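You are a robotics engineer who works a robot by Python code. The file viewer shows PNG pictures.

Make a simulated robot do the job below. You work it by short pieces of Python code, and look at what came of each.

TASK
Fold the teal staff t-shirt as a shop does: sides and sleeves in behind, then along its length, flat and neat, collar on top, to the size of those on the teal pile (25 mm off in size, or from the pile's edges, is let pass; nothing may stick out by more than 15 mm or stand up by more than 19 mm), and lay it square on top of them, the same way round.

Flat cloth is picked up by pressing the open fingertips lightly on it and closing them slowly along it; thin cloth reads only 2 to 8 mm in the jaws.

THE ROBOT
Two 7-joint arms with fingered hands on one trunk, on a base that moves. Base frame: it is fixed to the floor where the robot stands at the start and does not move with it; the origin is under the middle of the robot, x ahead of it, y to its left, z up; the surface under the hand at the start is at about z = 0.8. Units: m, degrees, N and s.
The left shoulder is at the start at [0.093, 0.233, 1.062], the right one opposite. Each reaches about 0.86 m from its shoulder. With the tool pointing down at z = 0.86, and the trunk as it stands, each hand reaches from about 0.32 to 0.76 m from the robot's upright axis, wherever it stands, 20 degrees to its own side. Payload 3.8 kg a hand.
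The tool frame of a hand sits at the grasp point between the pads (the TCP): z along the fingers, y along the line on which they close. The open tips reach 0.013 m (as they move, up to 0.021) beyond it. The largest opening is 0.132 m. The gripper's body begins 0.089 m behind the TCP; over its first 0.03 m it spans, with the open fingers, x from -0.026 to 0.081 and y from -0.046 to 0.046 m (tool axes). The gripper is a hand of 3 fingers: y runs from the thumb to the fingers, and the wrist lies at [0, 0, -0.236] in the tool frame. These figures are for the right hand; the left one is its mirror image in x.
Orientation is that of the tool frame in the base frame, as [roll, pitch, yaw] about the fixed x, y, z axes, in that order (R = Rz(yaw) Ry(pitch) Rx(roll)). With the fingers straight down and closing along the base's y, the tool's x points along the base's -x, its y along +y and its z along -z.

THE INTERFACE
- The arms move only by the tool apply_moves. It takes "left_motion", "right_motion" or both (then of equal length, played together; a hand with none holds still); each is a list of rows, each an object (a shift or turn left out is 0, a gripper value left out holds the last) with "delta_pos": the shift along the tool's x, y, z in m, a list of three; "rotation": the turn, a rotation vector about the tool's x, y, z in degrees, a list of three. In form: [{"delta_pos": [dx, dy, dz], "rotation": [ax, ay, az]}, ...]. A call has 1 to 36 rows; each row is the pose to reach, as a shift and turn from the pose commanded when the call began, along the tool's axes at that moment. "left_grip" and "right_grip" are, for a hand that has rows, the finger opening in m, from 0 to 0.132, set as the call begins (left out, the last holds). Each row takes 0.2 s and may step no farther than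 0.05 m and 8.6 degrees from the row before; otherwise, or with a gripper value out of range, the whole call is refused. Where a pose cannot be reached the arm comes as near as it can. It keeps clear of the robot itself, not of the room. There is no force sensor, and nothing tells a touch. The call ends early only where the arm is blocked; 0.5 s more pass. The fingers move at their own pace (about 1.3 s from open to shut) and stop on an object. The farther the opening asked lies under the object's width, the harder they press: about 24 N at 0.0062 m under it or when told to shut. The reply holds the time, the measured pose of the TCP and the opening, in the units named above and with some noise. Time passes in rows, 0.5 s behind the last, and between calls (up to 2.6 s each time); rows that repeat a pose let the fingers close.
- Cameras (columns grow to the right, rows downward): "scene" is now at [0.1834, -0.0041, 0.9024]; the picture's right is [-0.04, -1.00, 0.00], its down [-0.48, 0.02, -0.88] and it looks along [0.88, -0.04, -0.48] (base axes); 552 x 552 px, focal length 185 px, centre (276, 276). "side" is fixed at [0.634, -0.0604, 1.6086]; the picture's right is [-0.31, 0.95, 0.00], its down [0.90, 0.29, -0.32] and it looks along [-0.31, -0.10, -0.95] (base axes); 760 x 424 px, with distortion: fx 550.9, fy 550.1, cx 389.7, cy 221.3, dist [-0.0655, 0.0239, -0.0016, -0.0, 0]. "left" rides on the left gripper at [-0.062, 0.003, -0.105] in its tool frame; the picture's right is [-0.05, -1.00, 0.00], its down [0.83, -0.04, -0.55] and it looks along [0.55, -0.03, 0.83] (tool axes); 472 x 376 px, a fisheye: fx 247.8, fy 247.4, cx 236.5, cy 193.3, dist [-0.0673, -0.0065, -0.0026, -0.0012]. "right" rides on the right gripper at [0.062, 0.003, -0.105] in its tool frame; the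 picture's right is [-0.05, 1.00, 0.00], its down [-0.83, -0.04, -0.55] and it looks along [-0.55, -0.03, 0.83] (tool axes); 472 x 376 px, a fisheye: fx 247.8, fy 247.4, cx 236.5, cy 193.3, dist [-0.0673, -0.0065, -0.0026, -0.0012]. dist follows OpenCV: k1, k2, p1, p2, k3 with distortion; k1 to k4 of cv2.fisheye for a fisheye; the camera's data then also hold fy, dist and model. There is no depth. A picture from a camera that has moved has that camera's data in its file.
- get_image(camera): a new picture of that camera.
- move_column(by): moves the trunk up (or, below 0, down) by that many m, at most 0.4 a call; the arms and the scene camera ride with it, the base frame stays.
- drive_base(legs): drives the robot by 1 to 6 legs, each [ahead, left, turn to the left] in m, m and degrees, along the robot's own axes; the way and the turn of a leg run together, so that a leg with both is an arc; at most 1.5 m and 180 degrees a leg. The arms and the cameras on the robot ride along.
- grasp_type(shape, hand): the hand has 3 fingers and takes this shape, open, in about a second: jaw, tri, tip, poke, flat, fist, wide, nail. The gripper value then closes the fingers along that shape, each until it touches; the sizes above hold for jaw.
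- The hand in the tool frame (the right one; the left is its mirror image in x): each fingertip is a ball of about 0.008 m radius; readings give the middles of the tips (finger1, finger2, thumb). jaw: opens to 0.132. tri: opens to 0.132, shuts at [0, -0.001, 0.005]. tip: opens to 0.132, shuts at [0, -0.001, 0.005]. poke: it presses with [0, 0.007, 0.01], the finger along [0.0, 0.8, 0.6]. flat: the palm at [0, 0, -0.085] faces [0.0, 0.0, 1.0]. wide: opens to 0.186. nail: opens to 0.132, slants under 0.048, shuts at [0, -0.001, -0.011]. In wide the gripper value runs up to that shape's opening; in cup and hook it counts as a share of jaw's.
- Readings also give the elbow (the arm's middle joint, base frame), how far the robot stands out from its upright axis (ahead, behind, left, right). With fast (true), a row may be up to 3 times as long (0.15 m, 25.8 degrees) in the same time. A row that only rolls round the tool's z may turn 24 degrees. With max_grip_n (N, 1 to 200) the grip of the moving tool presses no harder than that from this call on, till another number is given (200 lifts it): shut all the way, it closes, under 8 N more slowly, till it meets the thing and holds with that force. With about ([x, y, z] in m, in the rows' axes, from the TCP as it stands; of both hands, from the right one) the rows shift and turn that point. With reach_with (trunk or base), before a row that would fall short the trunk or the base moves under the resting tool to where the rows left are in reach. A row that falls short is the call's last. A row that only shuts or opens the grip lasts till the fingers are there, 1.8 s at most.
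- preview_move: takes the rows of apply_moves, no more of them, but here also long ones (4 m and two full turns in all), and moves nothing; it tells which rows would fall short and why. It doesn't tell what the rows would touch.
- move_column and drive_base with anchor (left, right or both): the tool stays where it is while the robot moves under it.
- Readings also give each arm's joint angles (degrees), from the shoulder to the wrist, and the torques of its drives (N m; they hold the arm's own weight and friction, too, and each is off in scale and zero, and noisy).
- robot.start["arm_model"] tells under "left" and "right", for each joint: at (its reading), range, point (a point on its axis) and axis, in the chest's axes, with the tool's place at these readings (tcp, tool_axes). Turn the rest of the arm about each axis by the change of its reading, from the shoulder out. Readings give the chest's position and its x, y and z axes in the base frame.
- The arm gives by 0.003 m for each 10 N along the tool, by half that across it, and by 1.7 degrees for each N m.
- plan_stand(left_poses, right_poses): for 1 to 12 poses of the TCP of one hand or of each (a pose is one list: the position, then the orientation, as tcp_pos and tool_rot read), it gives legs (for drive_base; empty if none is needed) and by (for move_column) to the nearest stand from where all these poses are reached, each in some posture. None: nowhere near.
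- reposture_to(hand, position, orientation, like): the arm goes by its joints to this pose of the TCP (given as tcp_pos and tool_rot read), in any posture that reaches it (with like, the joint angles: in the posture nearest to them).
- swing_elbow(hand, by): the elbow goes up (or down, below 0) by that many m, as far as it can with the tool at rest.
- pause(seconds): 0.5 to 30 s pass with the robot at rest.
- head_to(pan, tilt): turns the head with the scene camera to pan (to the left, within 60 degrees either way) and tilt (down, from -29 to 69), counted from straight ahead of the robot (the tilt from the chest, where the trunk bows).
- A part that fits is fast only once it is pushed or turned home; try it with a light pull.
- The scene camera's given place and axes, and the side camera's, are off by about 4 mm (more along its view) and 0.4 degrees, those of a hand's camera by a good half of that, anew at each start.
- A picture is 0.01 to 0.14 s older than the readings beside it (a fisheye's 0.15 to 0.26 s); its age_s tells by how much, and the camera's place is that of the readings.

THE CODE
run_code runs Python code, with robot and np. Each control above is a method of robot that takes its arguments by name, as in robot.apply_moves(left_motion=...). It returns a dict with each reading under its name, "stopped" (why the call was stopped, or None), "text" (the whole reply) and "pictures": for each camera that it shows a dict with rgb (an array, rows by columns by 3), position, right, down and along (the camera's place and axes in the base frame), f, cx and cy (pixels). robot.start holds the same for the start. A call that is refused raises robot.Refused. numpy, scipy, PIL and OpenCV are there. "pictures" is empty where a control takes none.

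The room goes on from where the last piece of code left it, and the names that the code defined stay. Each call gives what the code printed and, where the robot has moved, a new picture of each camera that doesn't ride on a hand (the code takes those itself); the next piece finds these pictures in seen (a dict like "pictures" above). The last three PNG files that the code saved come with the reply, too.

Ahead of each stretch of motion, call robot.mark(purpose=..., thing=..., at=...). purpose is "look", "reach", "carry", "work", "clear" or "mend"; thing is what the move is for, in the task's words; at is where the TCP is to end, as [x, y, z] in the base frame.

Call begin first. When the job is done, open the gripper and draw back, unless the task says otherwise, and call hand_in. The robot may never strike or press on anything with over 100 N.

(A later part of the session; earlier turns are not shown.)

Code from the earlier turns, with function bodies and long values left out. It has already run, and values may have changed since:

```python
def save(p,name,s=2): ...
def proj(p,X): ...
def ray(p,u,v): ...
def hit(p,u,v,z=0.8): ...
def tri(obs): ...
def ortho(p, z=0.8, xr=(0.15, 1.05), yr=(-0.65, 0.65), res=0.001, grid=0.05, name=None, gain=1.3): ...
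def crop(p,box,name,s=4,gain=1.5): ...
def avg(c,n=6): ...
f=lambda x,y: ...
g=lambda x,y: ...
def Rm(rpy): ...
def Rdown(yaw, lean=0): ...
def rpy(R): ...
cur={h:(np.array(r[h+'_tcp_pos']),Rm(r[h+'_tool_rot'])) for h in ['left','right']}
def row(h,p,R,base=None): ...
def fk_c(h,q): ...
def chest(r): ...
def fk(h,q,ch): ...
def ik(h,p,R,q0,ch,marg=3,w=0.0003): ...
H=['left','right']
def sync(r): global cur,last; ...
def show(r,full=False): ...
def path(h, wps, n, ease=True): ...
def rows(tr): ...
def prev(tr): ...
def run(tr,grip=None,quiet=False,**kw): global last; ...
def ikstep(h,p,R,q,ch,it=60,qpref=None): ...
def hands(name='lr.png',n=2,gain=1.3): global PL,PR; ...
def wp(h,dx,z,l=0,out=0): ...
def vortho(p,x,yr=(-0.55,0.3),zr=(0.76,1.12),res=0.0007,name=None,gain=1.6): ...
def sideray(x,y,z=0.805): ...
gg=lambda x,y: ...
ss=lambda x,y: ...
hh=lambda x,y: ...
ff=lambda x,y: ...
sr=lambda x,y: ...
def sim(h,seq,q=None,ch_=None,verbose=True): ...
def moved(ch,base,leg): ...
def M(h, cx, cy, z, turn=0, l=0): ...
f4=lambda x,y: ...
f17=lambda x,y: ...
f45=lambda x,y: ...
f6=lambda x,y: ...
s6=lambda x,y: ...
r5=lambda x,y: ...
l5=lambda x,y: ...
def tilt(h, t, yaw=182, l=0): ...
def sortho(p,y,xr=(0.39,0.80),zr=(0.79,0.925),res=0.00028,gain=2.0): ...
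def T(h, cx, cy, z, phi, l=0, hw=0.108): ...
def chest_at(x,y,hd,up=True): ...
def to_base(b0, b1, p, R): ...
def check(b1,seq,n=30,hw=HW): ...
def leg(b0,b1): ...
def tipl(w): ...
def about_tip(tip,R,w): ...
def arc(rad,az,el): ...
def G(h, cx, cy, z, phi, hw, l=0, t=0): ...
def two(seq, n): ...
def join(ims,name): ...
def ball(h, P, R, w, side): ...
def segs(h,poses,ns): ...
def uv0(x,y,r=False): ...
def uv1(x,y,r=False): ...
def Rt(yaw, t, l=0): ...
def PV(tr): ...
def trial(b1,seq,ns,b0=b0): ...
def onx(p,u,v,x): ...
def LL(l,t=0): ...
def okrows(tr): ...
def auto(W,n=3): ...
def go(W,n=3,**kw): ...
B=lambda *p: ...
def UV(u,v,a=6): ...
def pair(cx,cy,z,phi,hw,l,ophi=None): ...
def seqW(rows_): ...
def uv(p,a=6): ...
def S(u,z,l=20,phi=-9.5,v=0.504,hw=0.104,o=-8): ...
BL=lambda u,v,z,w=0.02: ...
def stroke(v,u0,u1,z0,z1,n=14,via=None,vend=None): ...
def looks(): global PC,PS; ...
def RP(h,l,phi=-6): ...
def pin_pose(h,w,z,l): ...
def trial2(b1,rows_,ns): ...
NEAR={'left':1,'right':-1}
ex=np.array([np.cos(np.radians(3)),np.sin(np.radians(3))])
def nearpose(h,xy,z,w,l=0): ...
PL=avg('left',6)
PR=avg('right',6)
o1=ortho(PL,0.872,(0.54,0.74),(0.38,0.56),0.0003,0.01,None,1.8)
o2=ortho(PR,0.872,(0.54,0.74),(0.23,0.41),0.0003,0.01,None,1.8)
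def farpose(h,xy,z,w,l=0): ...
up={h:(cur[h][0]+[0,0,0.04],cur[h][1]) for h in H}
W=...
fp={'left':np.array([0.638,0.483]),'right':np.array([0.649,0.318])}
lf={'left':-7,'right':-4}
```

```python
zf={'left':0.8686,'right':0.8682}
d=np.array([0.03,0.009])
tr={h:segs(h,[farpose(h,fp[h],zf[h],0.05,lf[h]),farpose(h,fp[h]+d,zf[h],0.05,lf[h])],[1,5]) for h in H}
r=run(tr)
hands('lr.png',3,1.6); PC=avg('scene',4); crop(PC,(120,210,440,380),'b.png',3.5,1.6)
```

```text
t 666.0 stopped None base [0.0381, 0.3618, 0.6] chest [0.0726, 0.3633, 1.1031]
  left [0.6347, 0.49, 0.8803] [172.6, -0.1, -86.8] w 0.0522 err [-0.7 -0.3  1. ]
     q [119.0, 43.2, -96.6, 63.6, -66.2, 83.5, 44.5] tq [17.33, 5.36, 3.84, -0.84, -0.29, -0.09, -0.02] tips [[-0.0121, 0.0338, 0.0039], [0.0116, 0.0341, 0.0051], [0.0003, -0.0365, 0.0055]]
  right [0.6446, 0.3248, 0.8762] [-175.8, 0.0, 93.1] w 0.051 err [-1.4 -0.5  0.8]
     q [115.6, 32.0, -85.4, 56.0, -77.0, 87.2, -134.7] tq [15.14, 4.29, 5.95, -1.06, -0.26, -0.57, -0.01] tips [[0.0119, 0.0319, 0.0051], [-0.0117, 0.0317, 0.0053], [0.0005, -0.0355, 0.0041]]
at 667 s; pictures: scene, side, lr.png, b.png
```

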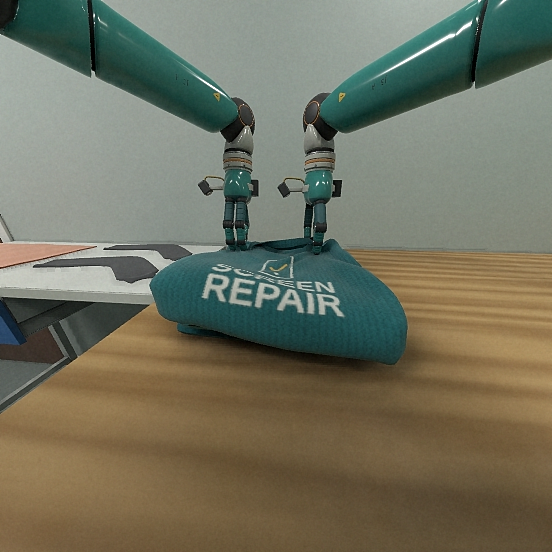

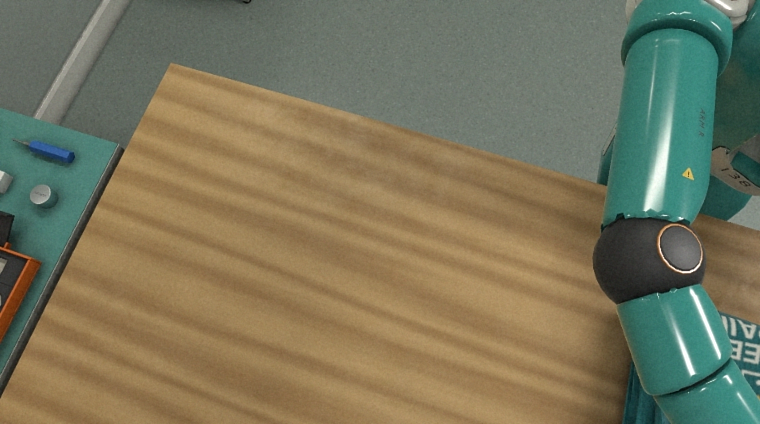

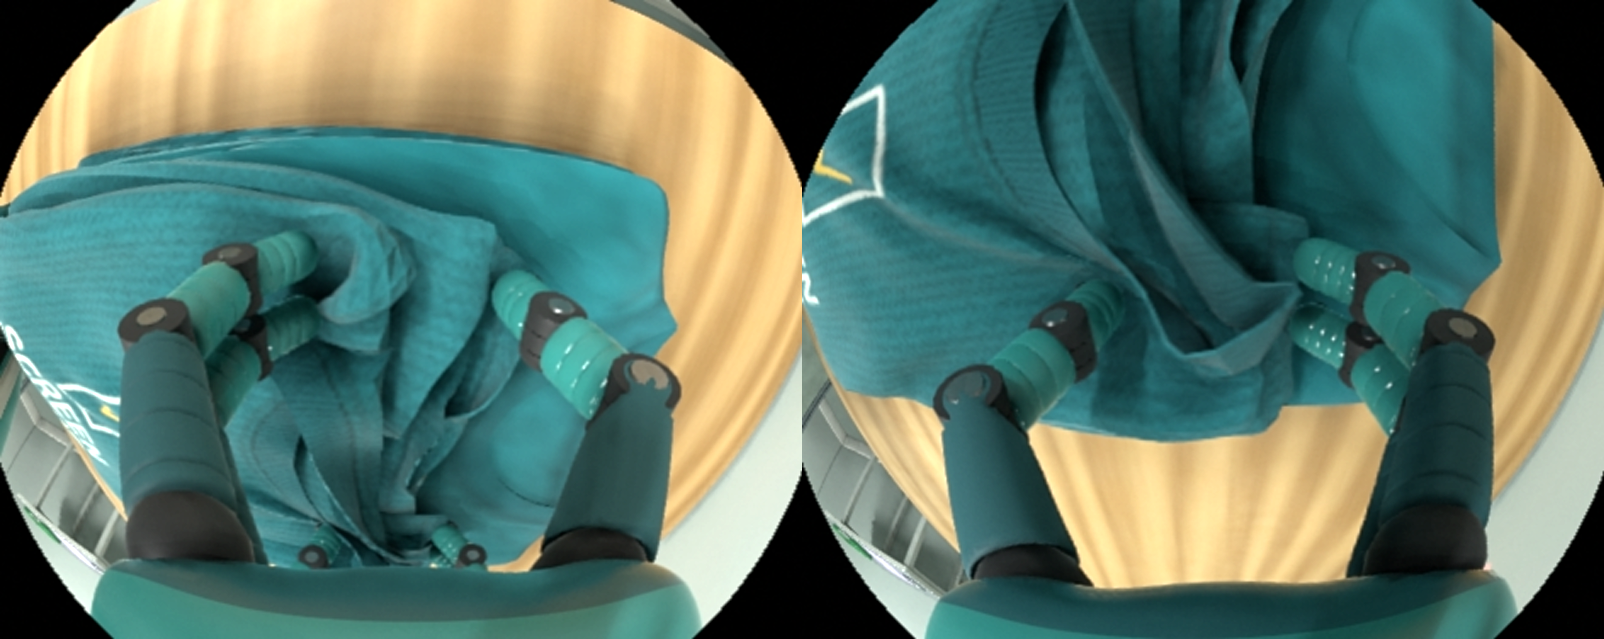

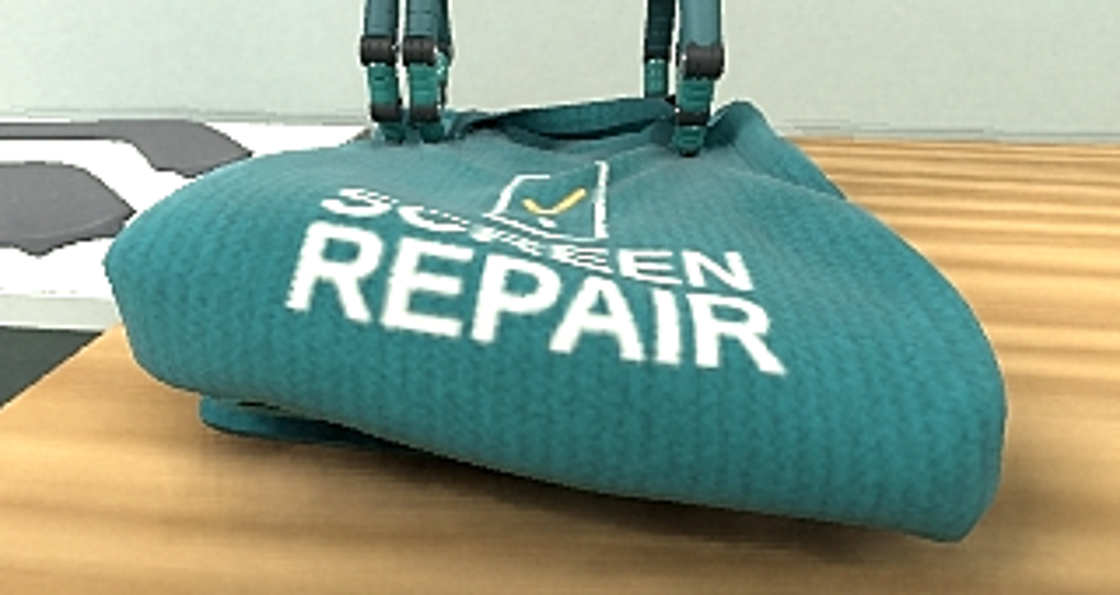

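```python
robot.mark(purpose='mend',thing='teal staff t-shirt: pinch the hem of the under half',at=[0.655,0.395,0.88])
r=go({h:[(cur[h][0]+[0,0,0.025],cur[h][1]),(cur[h][0]+[0.012,-0.006,0.06],RP(h,0,93))] for h in H},4)
PL=avg('left',6); PR=avg('right',6)
o1=ortho(PL,0.875,(0.54,0.76),(0.30,0.56),0.0004,0.01,None,1.7); o2=ortho(PR,0.875,(0.54,0.76),(0.23,0.44),0.0004,0.01,None,1.8); join([o1,o2],'o.png')
crop(PR,(90,0,320,230),'b.png',4.5,1.9); crop(PL,(130,70,330,315),'a.png',4.5,1.7)
```

```text
t 668.0 stopped None base [0.0381, 0.3618, 0.6] chest [0.0732, 0.3637, 1.1029]
  left [0.6475, 0.4842, 0.9395] [179.9, 0.2, -86.9] w 0.05 err [ 0.1 -0.1  0.2]
     q [125.1, 46.2, -95.6, 68.5, -69.1, 83.3, 48.5] tq [17.79, 5.34, 4.3, -1.1, -0.03, 0.12, -0.05] tips [[-0.0121, 0.0331, 0.0046], [0.0116, 0.0335, 0.0053], [0.0006, -0.0332, 0.0044]]
  right [0.6582, 0.3194, 0.9351] [179.9, -0.2, 93.0] w 0.049 err [ 0.2  0.1 -0.3]
     q [120.4, 35.1, -83.9, 58.0, -77.5, 89.1, -134.1] tq [16.12, 5.15, 6.99, -1.18, 0.05, 0.17, -0.04] tips [[0.0124, 0.0329, 0.0049], [-0.0116, 0.0337, 0.0053], [-0.0005, -0.0344, 0.0045]]
at 668 s; pictures: scene, side, o.png, b.png, a.png
```

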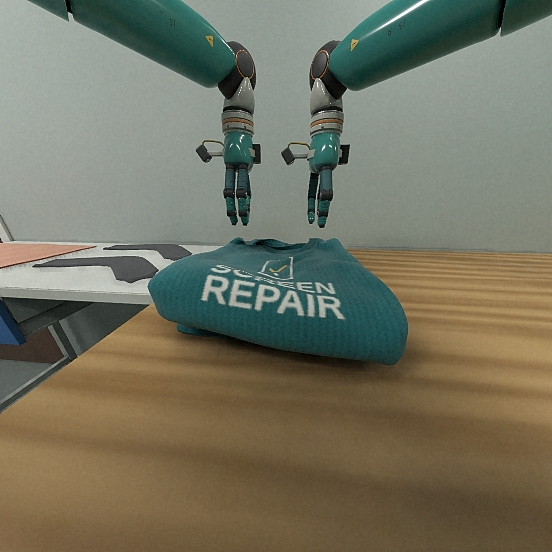

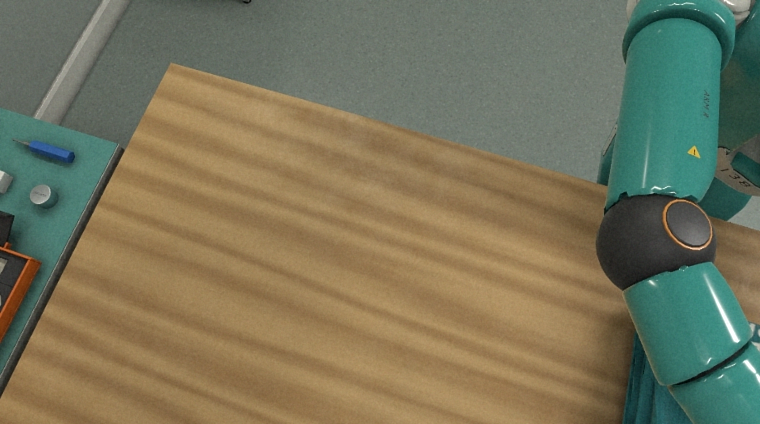

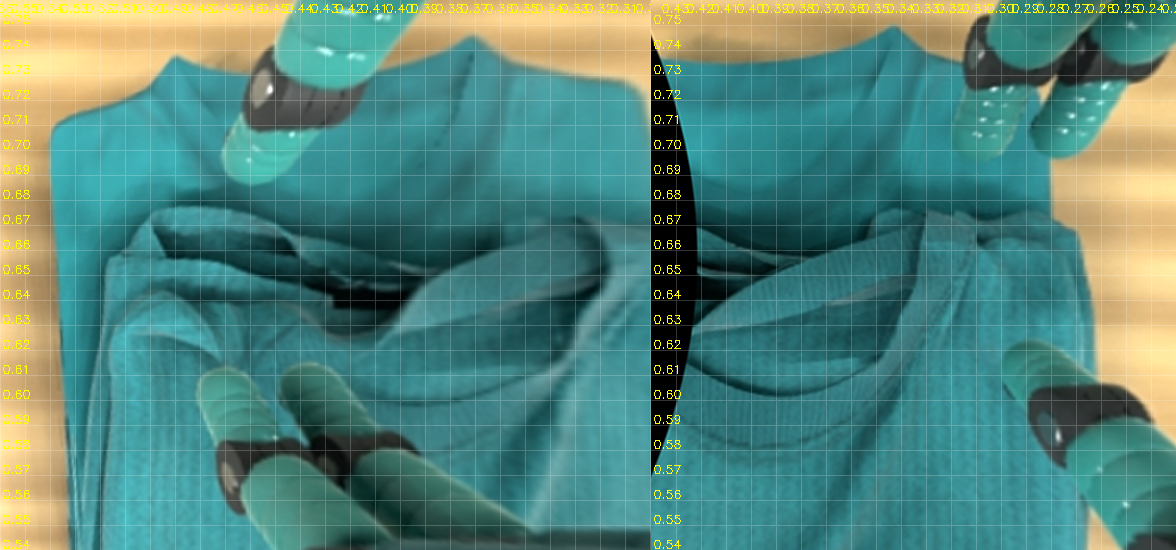

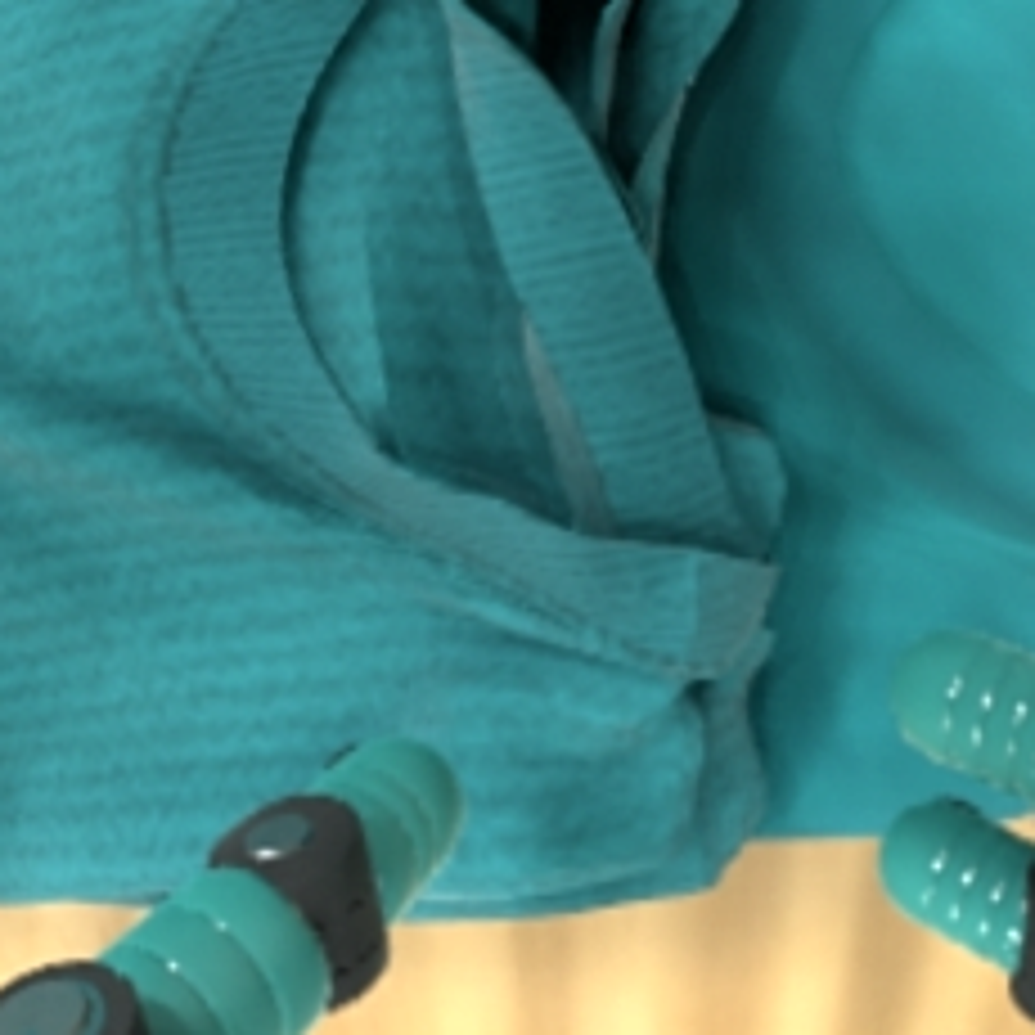

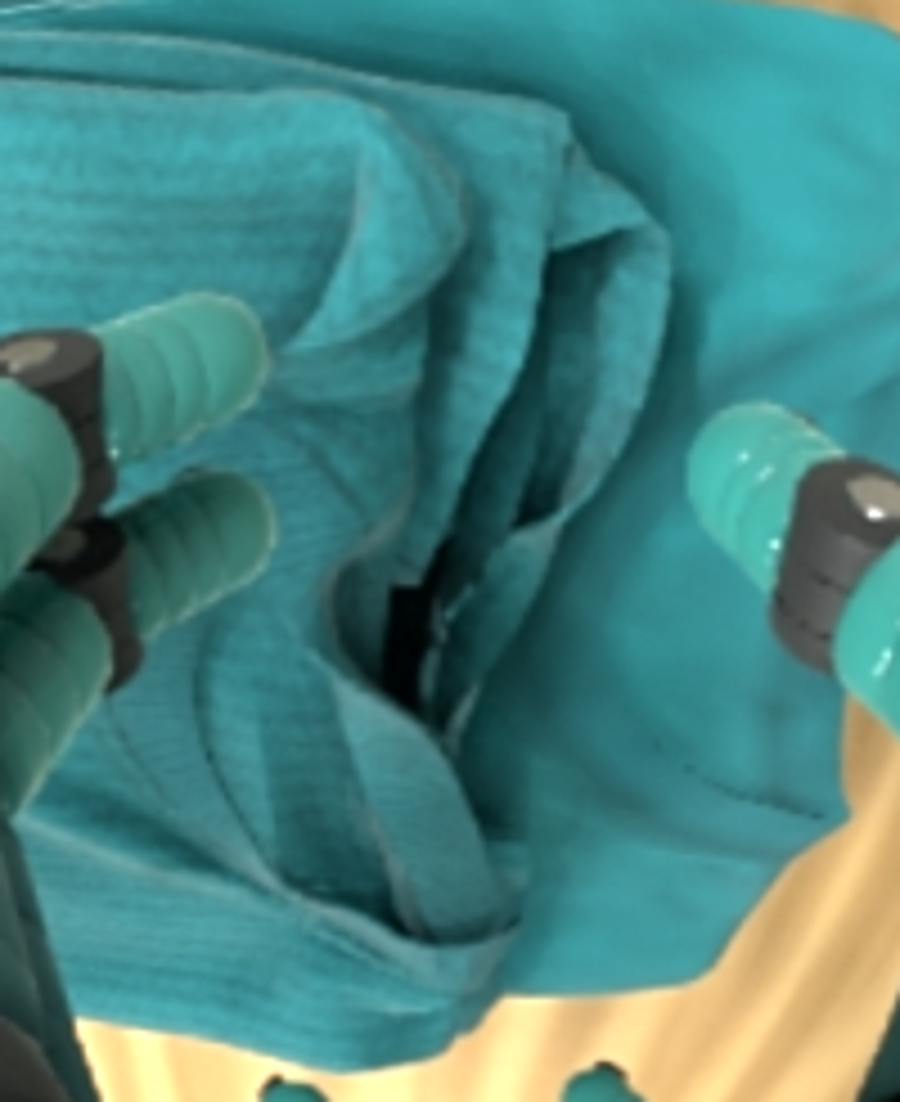

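```python
fp={'left':np.array([0.690,0.487]),'right':np.array([0.688,0.297])}; w0={'left':0.043,'right':0.036}
W={h:[farpose(h,fp[h],0.90,w0[h],-8),farpose(h,fp[h],0.867,w0[h],-10)] for h in H}
r=go(W,7,grip=w0)
hands('lr.png',3,1.6)
```

```text
t 670.5 stopped None base [0.0381, 0.3618, 0.6] chest [0.073, 0.3636, 1.103]
  left [0.6613, 0.485, 0.8795] [170.0, 0.0, -86.8] w 0.0419 err [-0.1 -0.5  0.7]
     q [117.4, 34.7, -95.1, 45.1, -65.2, 89.9, 35.7] tq [16.95, 5.09, 2.44, -1.31, -0.1, 0.24, -0.1] tips [[-0.0117, 0.0294, 0.0055], [0.0119, 0.0286, 0.0049], [0.0007, -0.0298, 0.0042]]
  right [0.6626, 0.2952, 0.876] [-170.0, -0.1, 93.1] w 0.0348 err [-0.2 -0.5 -0.4]
     q [114.7, 27.0, -84.5, 38.0, -74.9, 94.5, -147.5] tq [15.6, 4.51, 4.05, -0.81, 0.04, 0.1, -0.09] tips [[0.0109, 0.0261, 0.0064], [-0.0115, 0.026, 0.0057], [0.0005, -0.0268, 0.0039]]
at 671 s; pictures: scene, side, lr.png
```

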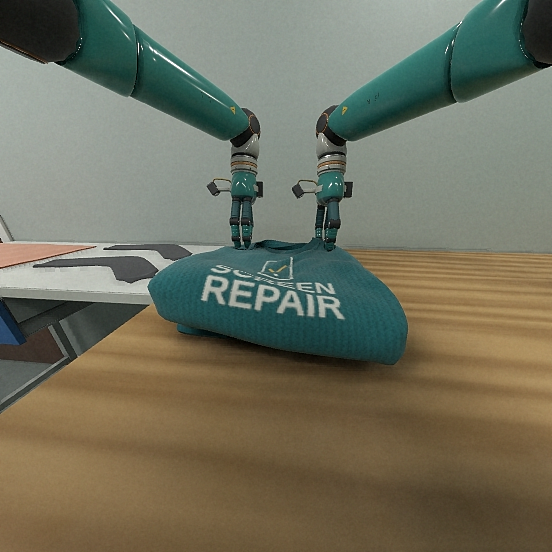

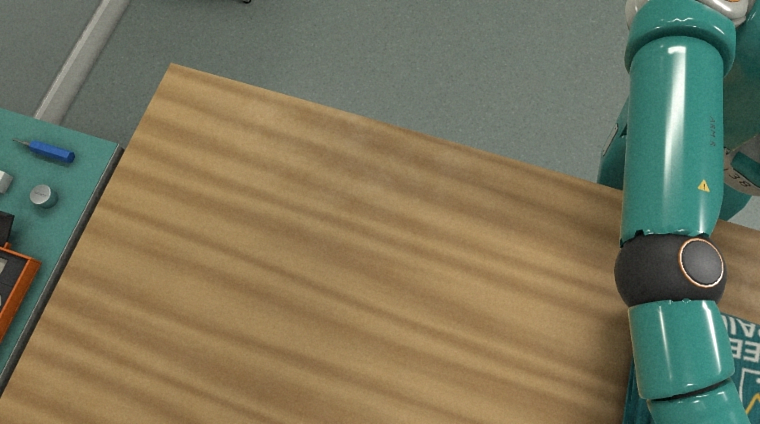

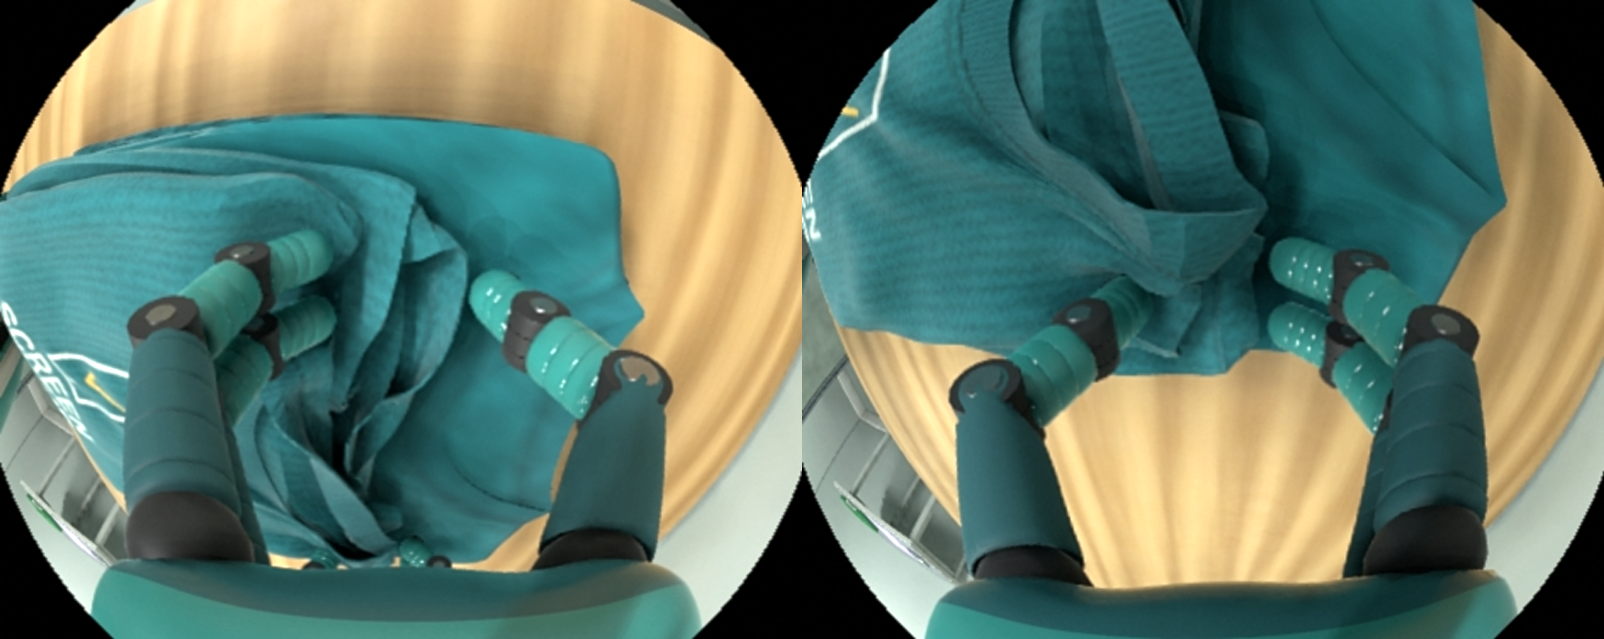

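```python
zf={'left':0.866,'right':0.8648}
r=run({h:path(h,[farpose(h,fp[h],zf[h],w0[h],-10)],1) for h in H})
e={h:r[h+'_tcp_pos'][2]-cur[h][0][2] for h in H}; print(e)
tr={h:path(h,[farpose(h,fp[h]-ex*(w0[h]-0.008)*0.85,zf[h]+max(0,e[h]-0.001),0.008,-14)],4,ease=False) for h in H}
for h in H: tr[h]+= [tr[h][-1]]*2
print(PV(tr))
r=run(tr,grip=0.0,max_grip_n=9)
hands('lr.png',3,1.6)
```

```text
t 671.2 stopped None base [0.0381, 0.3618, 0.6] chest [0.0729, 0.3637, 1.1029]
  left [0.6611, 0.4853, 0.8786] [170.0, 0.1, -86.8] w 0.0431 err [-0.3 -0.2  0.8]
     q [117.3, 34.7, -95.1, 45.2, -65.2, 89.9, 35.7] tq [17.69, 5.81, 2.67, -0.89, 0.0, 0.09, 0.0] tips [[-0.0121, 0.0293, 0.005], [0.0115, 0.03, 0.0052], [0.0007, -0.0298, 0.0042]]
  right [0.663, 0.2955, 0.8748] [-170.1, 0.0, 93.1] w 0.0347 err [ 0.2 -0.2  0.6]
     q [114.6, 26.9, -84.6, 37.9, -75.0, 94.3, -147.6] tq [14.64, 5.12, 4.34, -0.73, 0.07, 0.11, 0.01] tips [[0.0114, 0.026, 0.0049], [-0.0115, 0.026, 0.0057], [0.0005, -0.0268, 0.0039]]
{'left': np.float64(0.0007665159049310422), 'right': np.float64(0.000574284526765334)}
OK
t 672.9 stopped None base [0.0381, 0.3618, 0.6] chest [0.0725, 0.3633, 1.103]
  left [0.649, 0.485, 0.8785] [165.6, 0.1, -86.7] w 0.0016 err [-0.4  0.1  2.9]
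     q [116.6, 33.0, -94.7, 41.6, -63.3, 94.1, 34.0] tq [14.85, 4.31, 1.5, -0.61, -0.27, -0.11, -0.09] tips [[-0.0114, 0.0152, 0.0067], [0.0119, 0.0122, 0.0062], [-0.0002, -0.01, 0.0054]]
  right [0.6537, 0.2945, 0.8742] [-166.1, -0.1, 93.0] w 0.0034 err [ 0.4 -0.7  1.6]
     q [114.4, 23.9, -84.4, 31.3, -73.7, 98.5, -150.8] tq [14.2, 3.7, 3.02, -0.73, 0.26, 0.71, -0.09] tips [[0.012, 0.0072, 0.0053], [-0.0124, 0.0043, 0.0086], [0.0002, -0.0207, 0.0057]]
at 673 s; pictures: scene, side, lr.png
```

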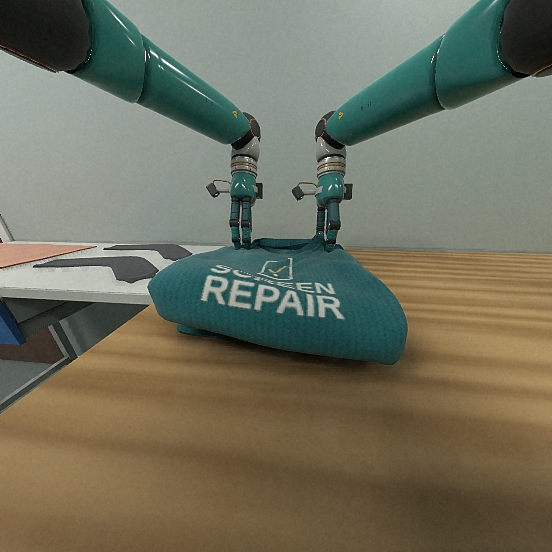

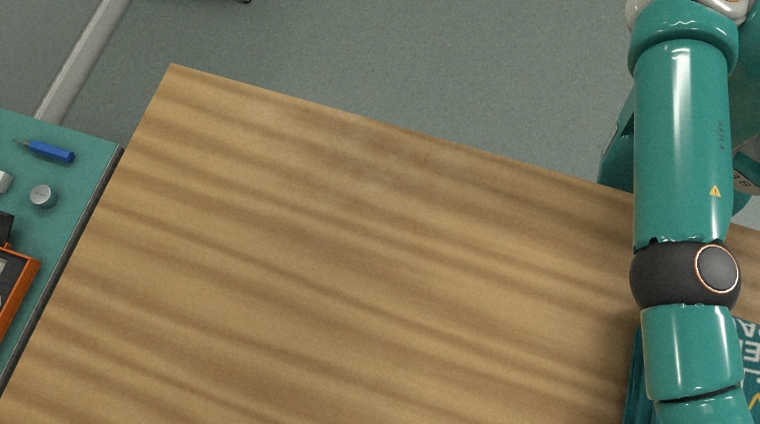

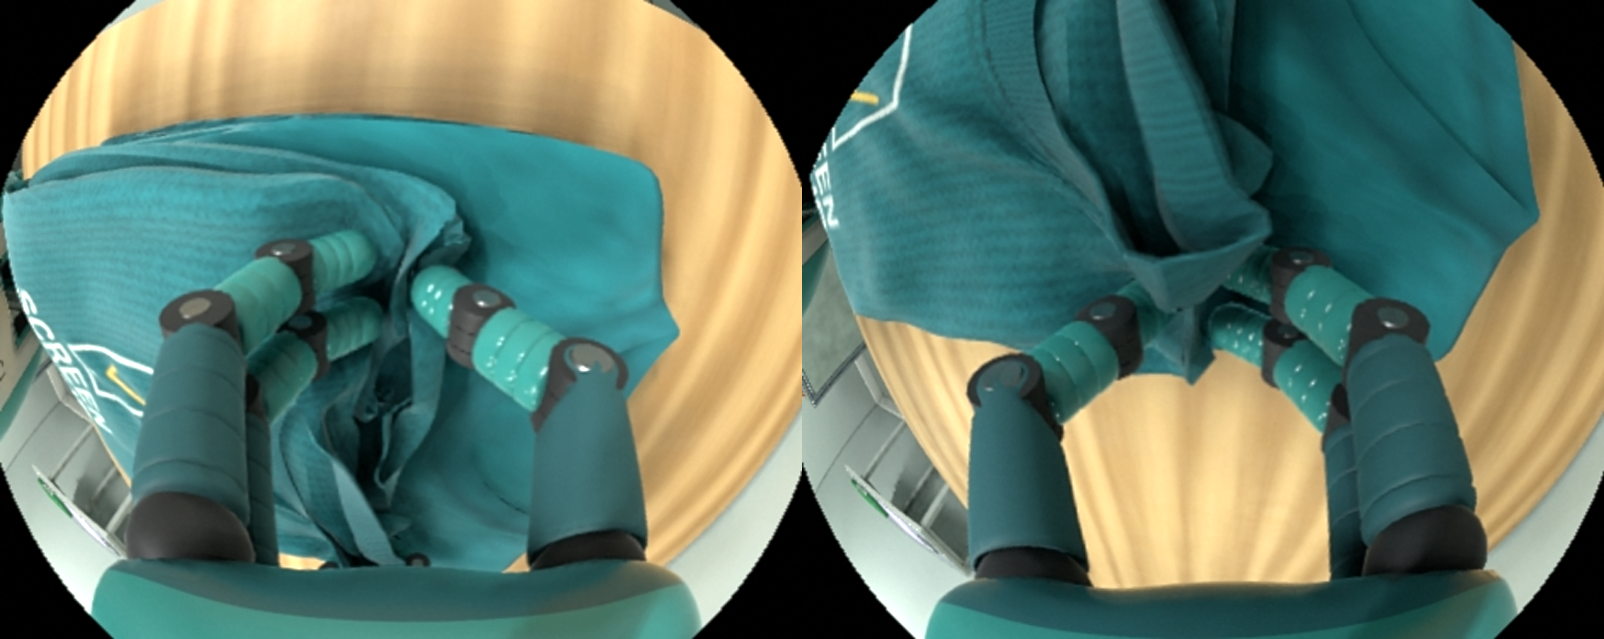

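```python
robot.mark(purpose='carry',thing='teal staff t-shirt: draw it square onto the pile',at=[0.705,0.403,0.885])
c={h:cur[h][0].copy() for h in H}
W={h:[(c[h]+[0.003,0,0.014],RP(h,-12,93)),(c[h]+[0.028,0.007,0.016],RP(h,-6,93))] for h in H}
r=go(W,7)
hands('lr.png',3,1.6); PC=avg('scene',4); crop(PC,(120,210,440,380),'b.png',3.5,1.6)
```

```text
t 674.9 stopped None base [0.0381, 0.3618, 0.6] chest [0.073, 0.3633, 1.1029]
  left [0.6774, 0.4918, 0.8923] [174.0, 0.0, -86.8] w 0.0 err [ 0.  -0.1  0.7]
     q [118.6, 36.0, -95.0, 45.9, -67.1, 87.8, 35.6] tq [19.63, 5.84, 2.93, -0.94, -0.15, 0.01, -0.02] tips [[-0.0116, 0.0102, 0.0051], [0.012, 0.0081, 0.0066], [0.0006, -0.0046, 0.0039]]
  right [0.681, 0.302, 0.8886] [-174.0, -0.2, 93.0] w 0.0026 err [-0.3 -0.2  0. ]
     q [116.3, 25.5, -84.5, 34.7, -76.4, 92.7, -148.8] tq [16.84, 5.42, 4.6, -0.67, 0.09, 0.1, -0.04] tips [[0.0118, 0.0026, 0.0044], [-0.0116, 0.0025, 0.0059], [-0.0004, -0.0182, 0.0034]]
at 675 s; pictures: scene, side, lr.png, b.png
```

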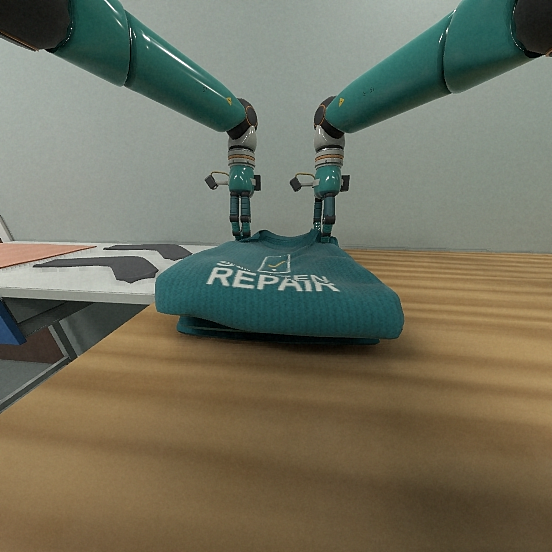

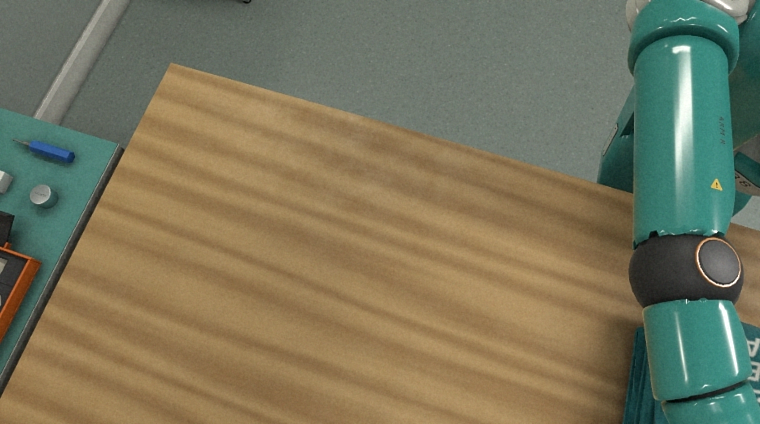

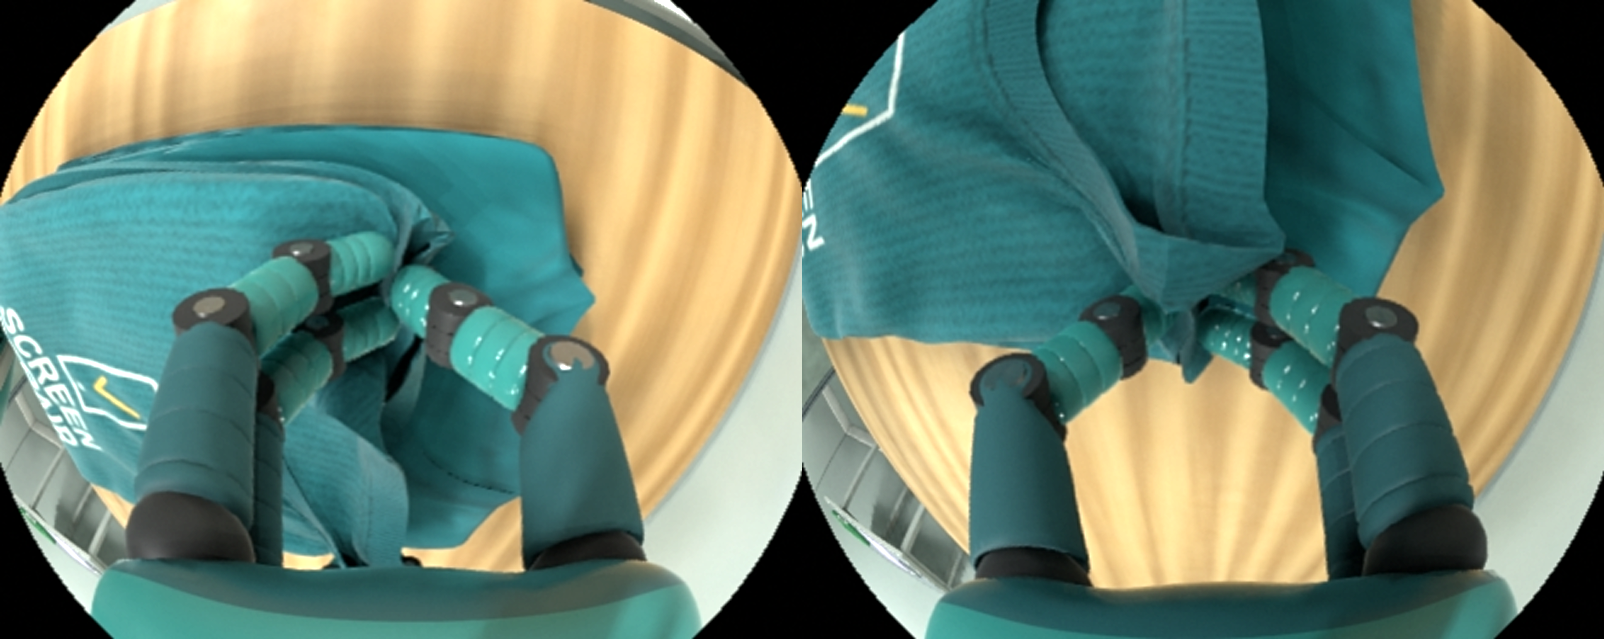

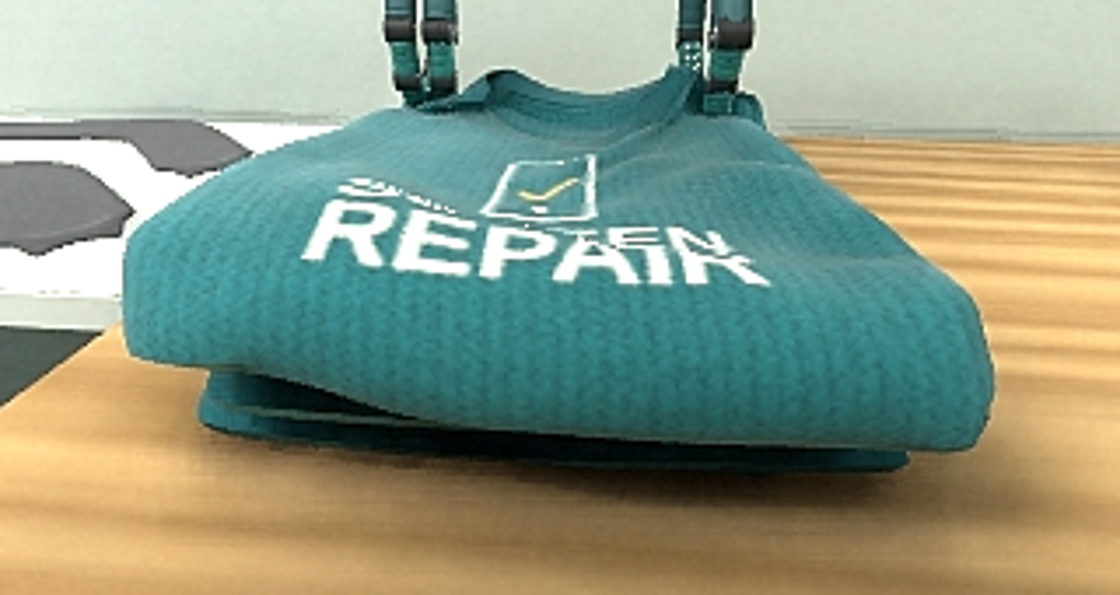

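```python
W={'left':[(c['left']+[0.052,0.014,0.014],RP('left',0,93))],'right':[(c['right']+[0.054,0.012,0.014],RP('right',-1,93))]}
r=go(W,6)
hands('lr.png',3,1.6); PC=avg('scene',4); crop(PC,(120,210,440,380),'b.png',3.5,1.6)
```

```text
t 676.8 stopped None base [0.0381, 0.3618, 0.6] chest [0.073, 0.3633, 1.1029]
  left [0.7012, 0.4983, 0.8893] [-180.0, 0.3, -87.0] w 0.0 err [-0.2 -0.6 -0.3]
     q [118.6, 36.7, -95.7, 46.7, -70.3, 82.6, 35.6] tq [19.73, 6.41, 3.14, -1.35, -0.24, -0.1, -0.03] tips [[-0.0116, 0.0102, 0.0051], [0.012, 0.0081, 0.0066], [0.0, -0.0042, 0.0041]]
  right [0.7072, 0.3069, 0.8861] [-179.1, -0.1, 93.1] w 0.0023 err [-0.1 -0.3 -0.5]
     q [116.7, 22.1, -85.1, 28.3, -78.6, 88.8, -152.0] tq [17.24, 5.06, 4.03, -1.11, 0.05, 0.07, -0.08] tips [[0.0118, 0.0026, 0.0044], [-0.0116, 0.0025, 0.0059], [0.0, -0.0168, 0.0036]]
at 677 s; pictures: scene, side, lr.png, b.png
```

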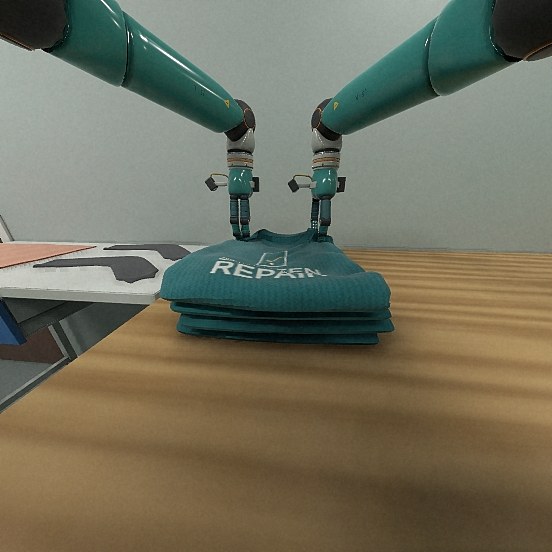

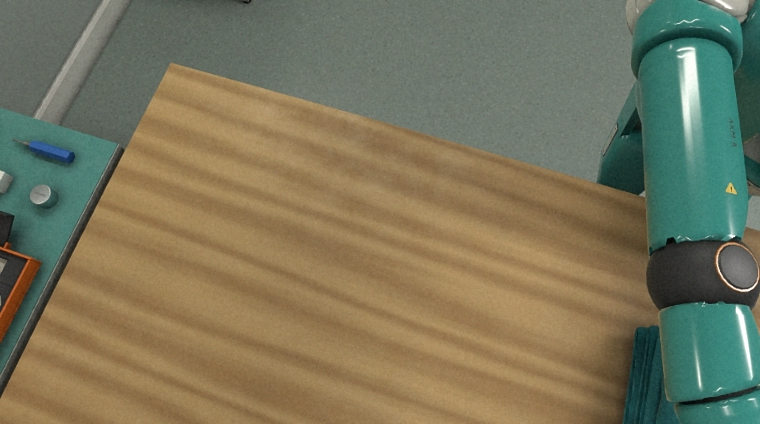

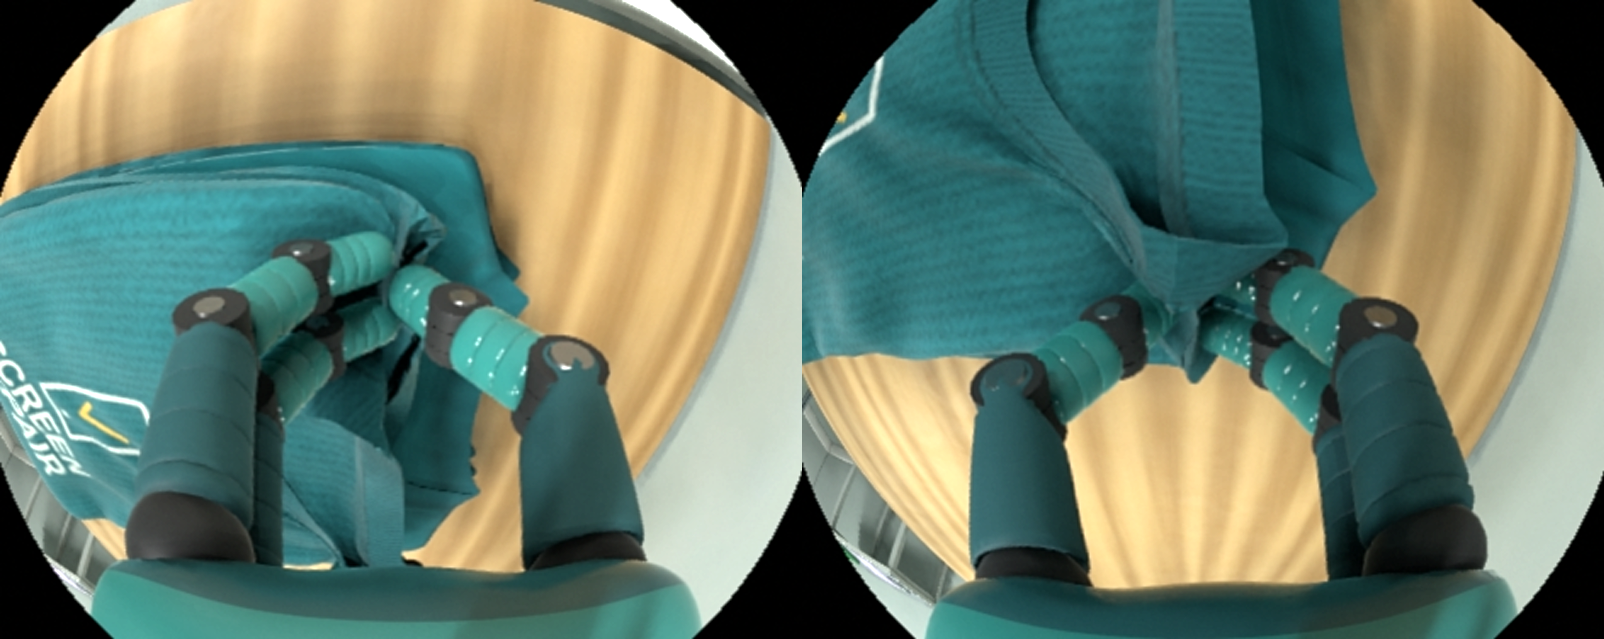

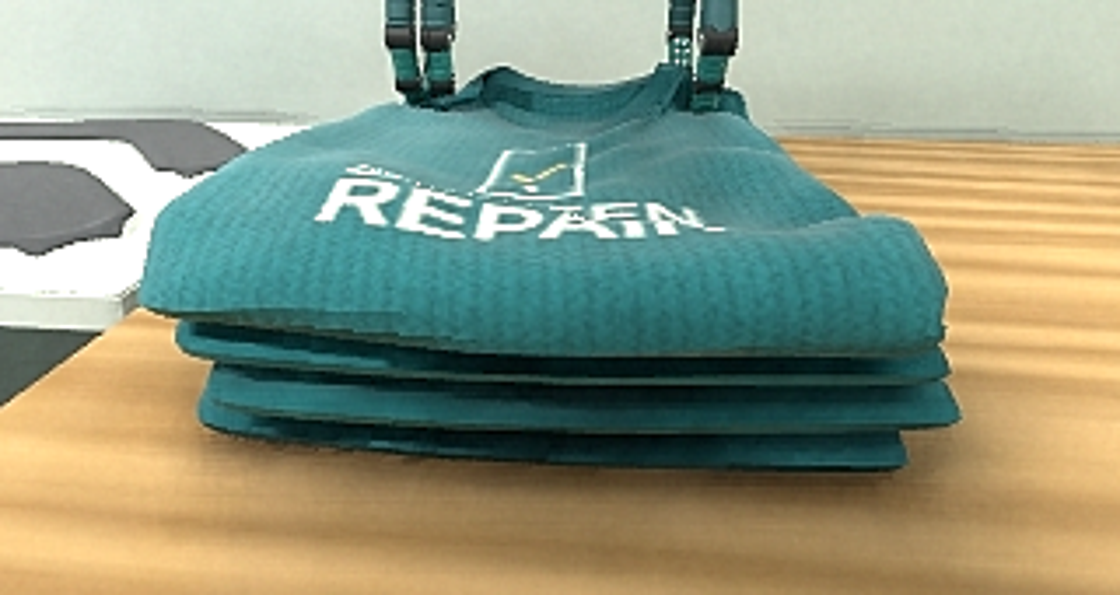

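```python
W={'left':[(c['left']+[0.057,0.015,0.006],RP('left',2,93))],'right':[(c['right']+[0.058,0.012,0.007],RP('right',1,93))]}
r=go(W,3,quiet=True)
robot.mark(purpose='clear',thing='teal staff t-shirt: let go on the pile',at=[0.715,0.405,0.94])
tr={h:path(h,[(cur[h][0]+[0.018,0.001,0.002],RP(h,6,93))],2,ease=False) for h in H}; print(PV(tr))
r=run(tr,grip=0.04,quiet=True)
r=go({h:[(cur[h][0]+[0.002,0,0.03],RP(h,6,93)),(cur[h][0]+[-0.02,0,0.065],RP(h,4,93))] for h in H},5)
PL=avg('left',5); PR=avg('right',5); PC=avg('scene',4); crop(PC,(140,210,420,360),'c.png',4,1.6)
o1=ortho(PL,0.875,(0.6,0.8),(0.30,0.56),0.0004,0.01,None,1.7); o2=ortho(PR,0.875,(0.6,0.8),(0.23,0.44),0.0004,0.01,None,1.8); join([o1,o2],'o.png')
hands('lr.png',3,1.6)
```

```text
OK
t 680.1 stopped None base [0.0381, 0.3618, 0.6] chest [0.0738, 0.3637, 1.1021]
  left [0.7042, 0.5018, 0.9483] [-175.7, 0.1, -86.9] w 0.0392 err [-0.2  0.9 -0.3]
     q [125.2, 41.3, -97.4, 52.9, -69.5, 82.6, 38.4] tq [19.1, 5.6, 3.57, -1.56, 0.01, 0.16, -0.08] tips [[-0.0114, 0.0278, 0.0053], [0.0117, 0.0268, 0.0061], [0.0006, -0.029, 0.0038]]
  right [0.7096, 0.3076, 0.9457] [175.8, 0.1, 93.1] w 0.0396 err [ 0.3 -0.6 -0.9]
     q [122.6, 29.6, -87.4, 41.6, -77.0, 87.4, -144.9] tq [16.8, 4.67, 5.71, -1.5, 0.06, 0.15, -0.07] tips [[0.0116, 0.0283, 0.005], [-0.0122, 0.028, 0.0049], [-0.0006, -0.0288, 0.004]]
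at 680 s; pictures: scene, side, c.png, o.png, lr.png
```

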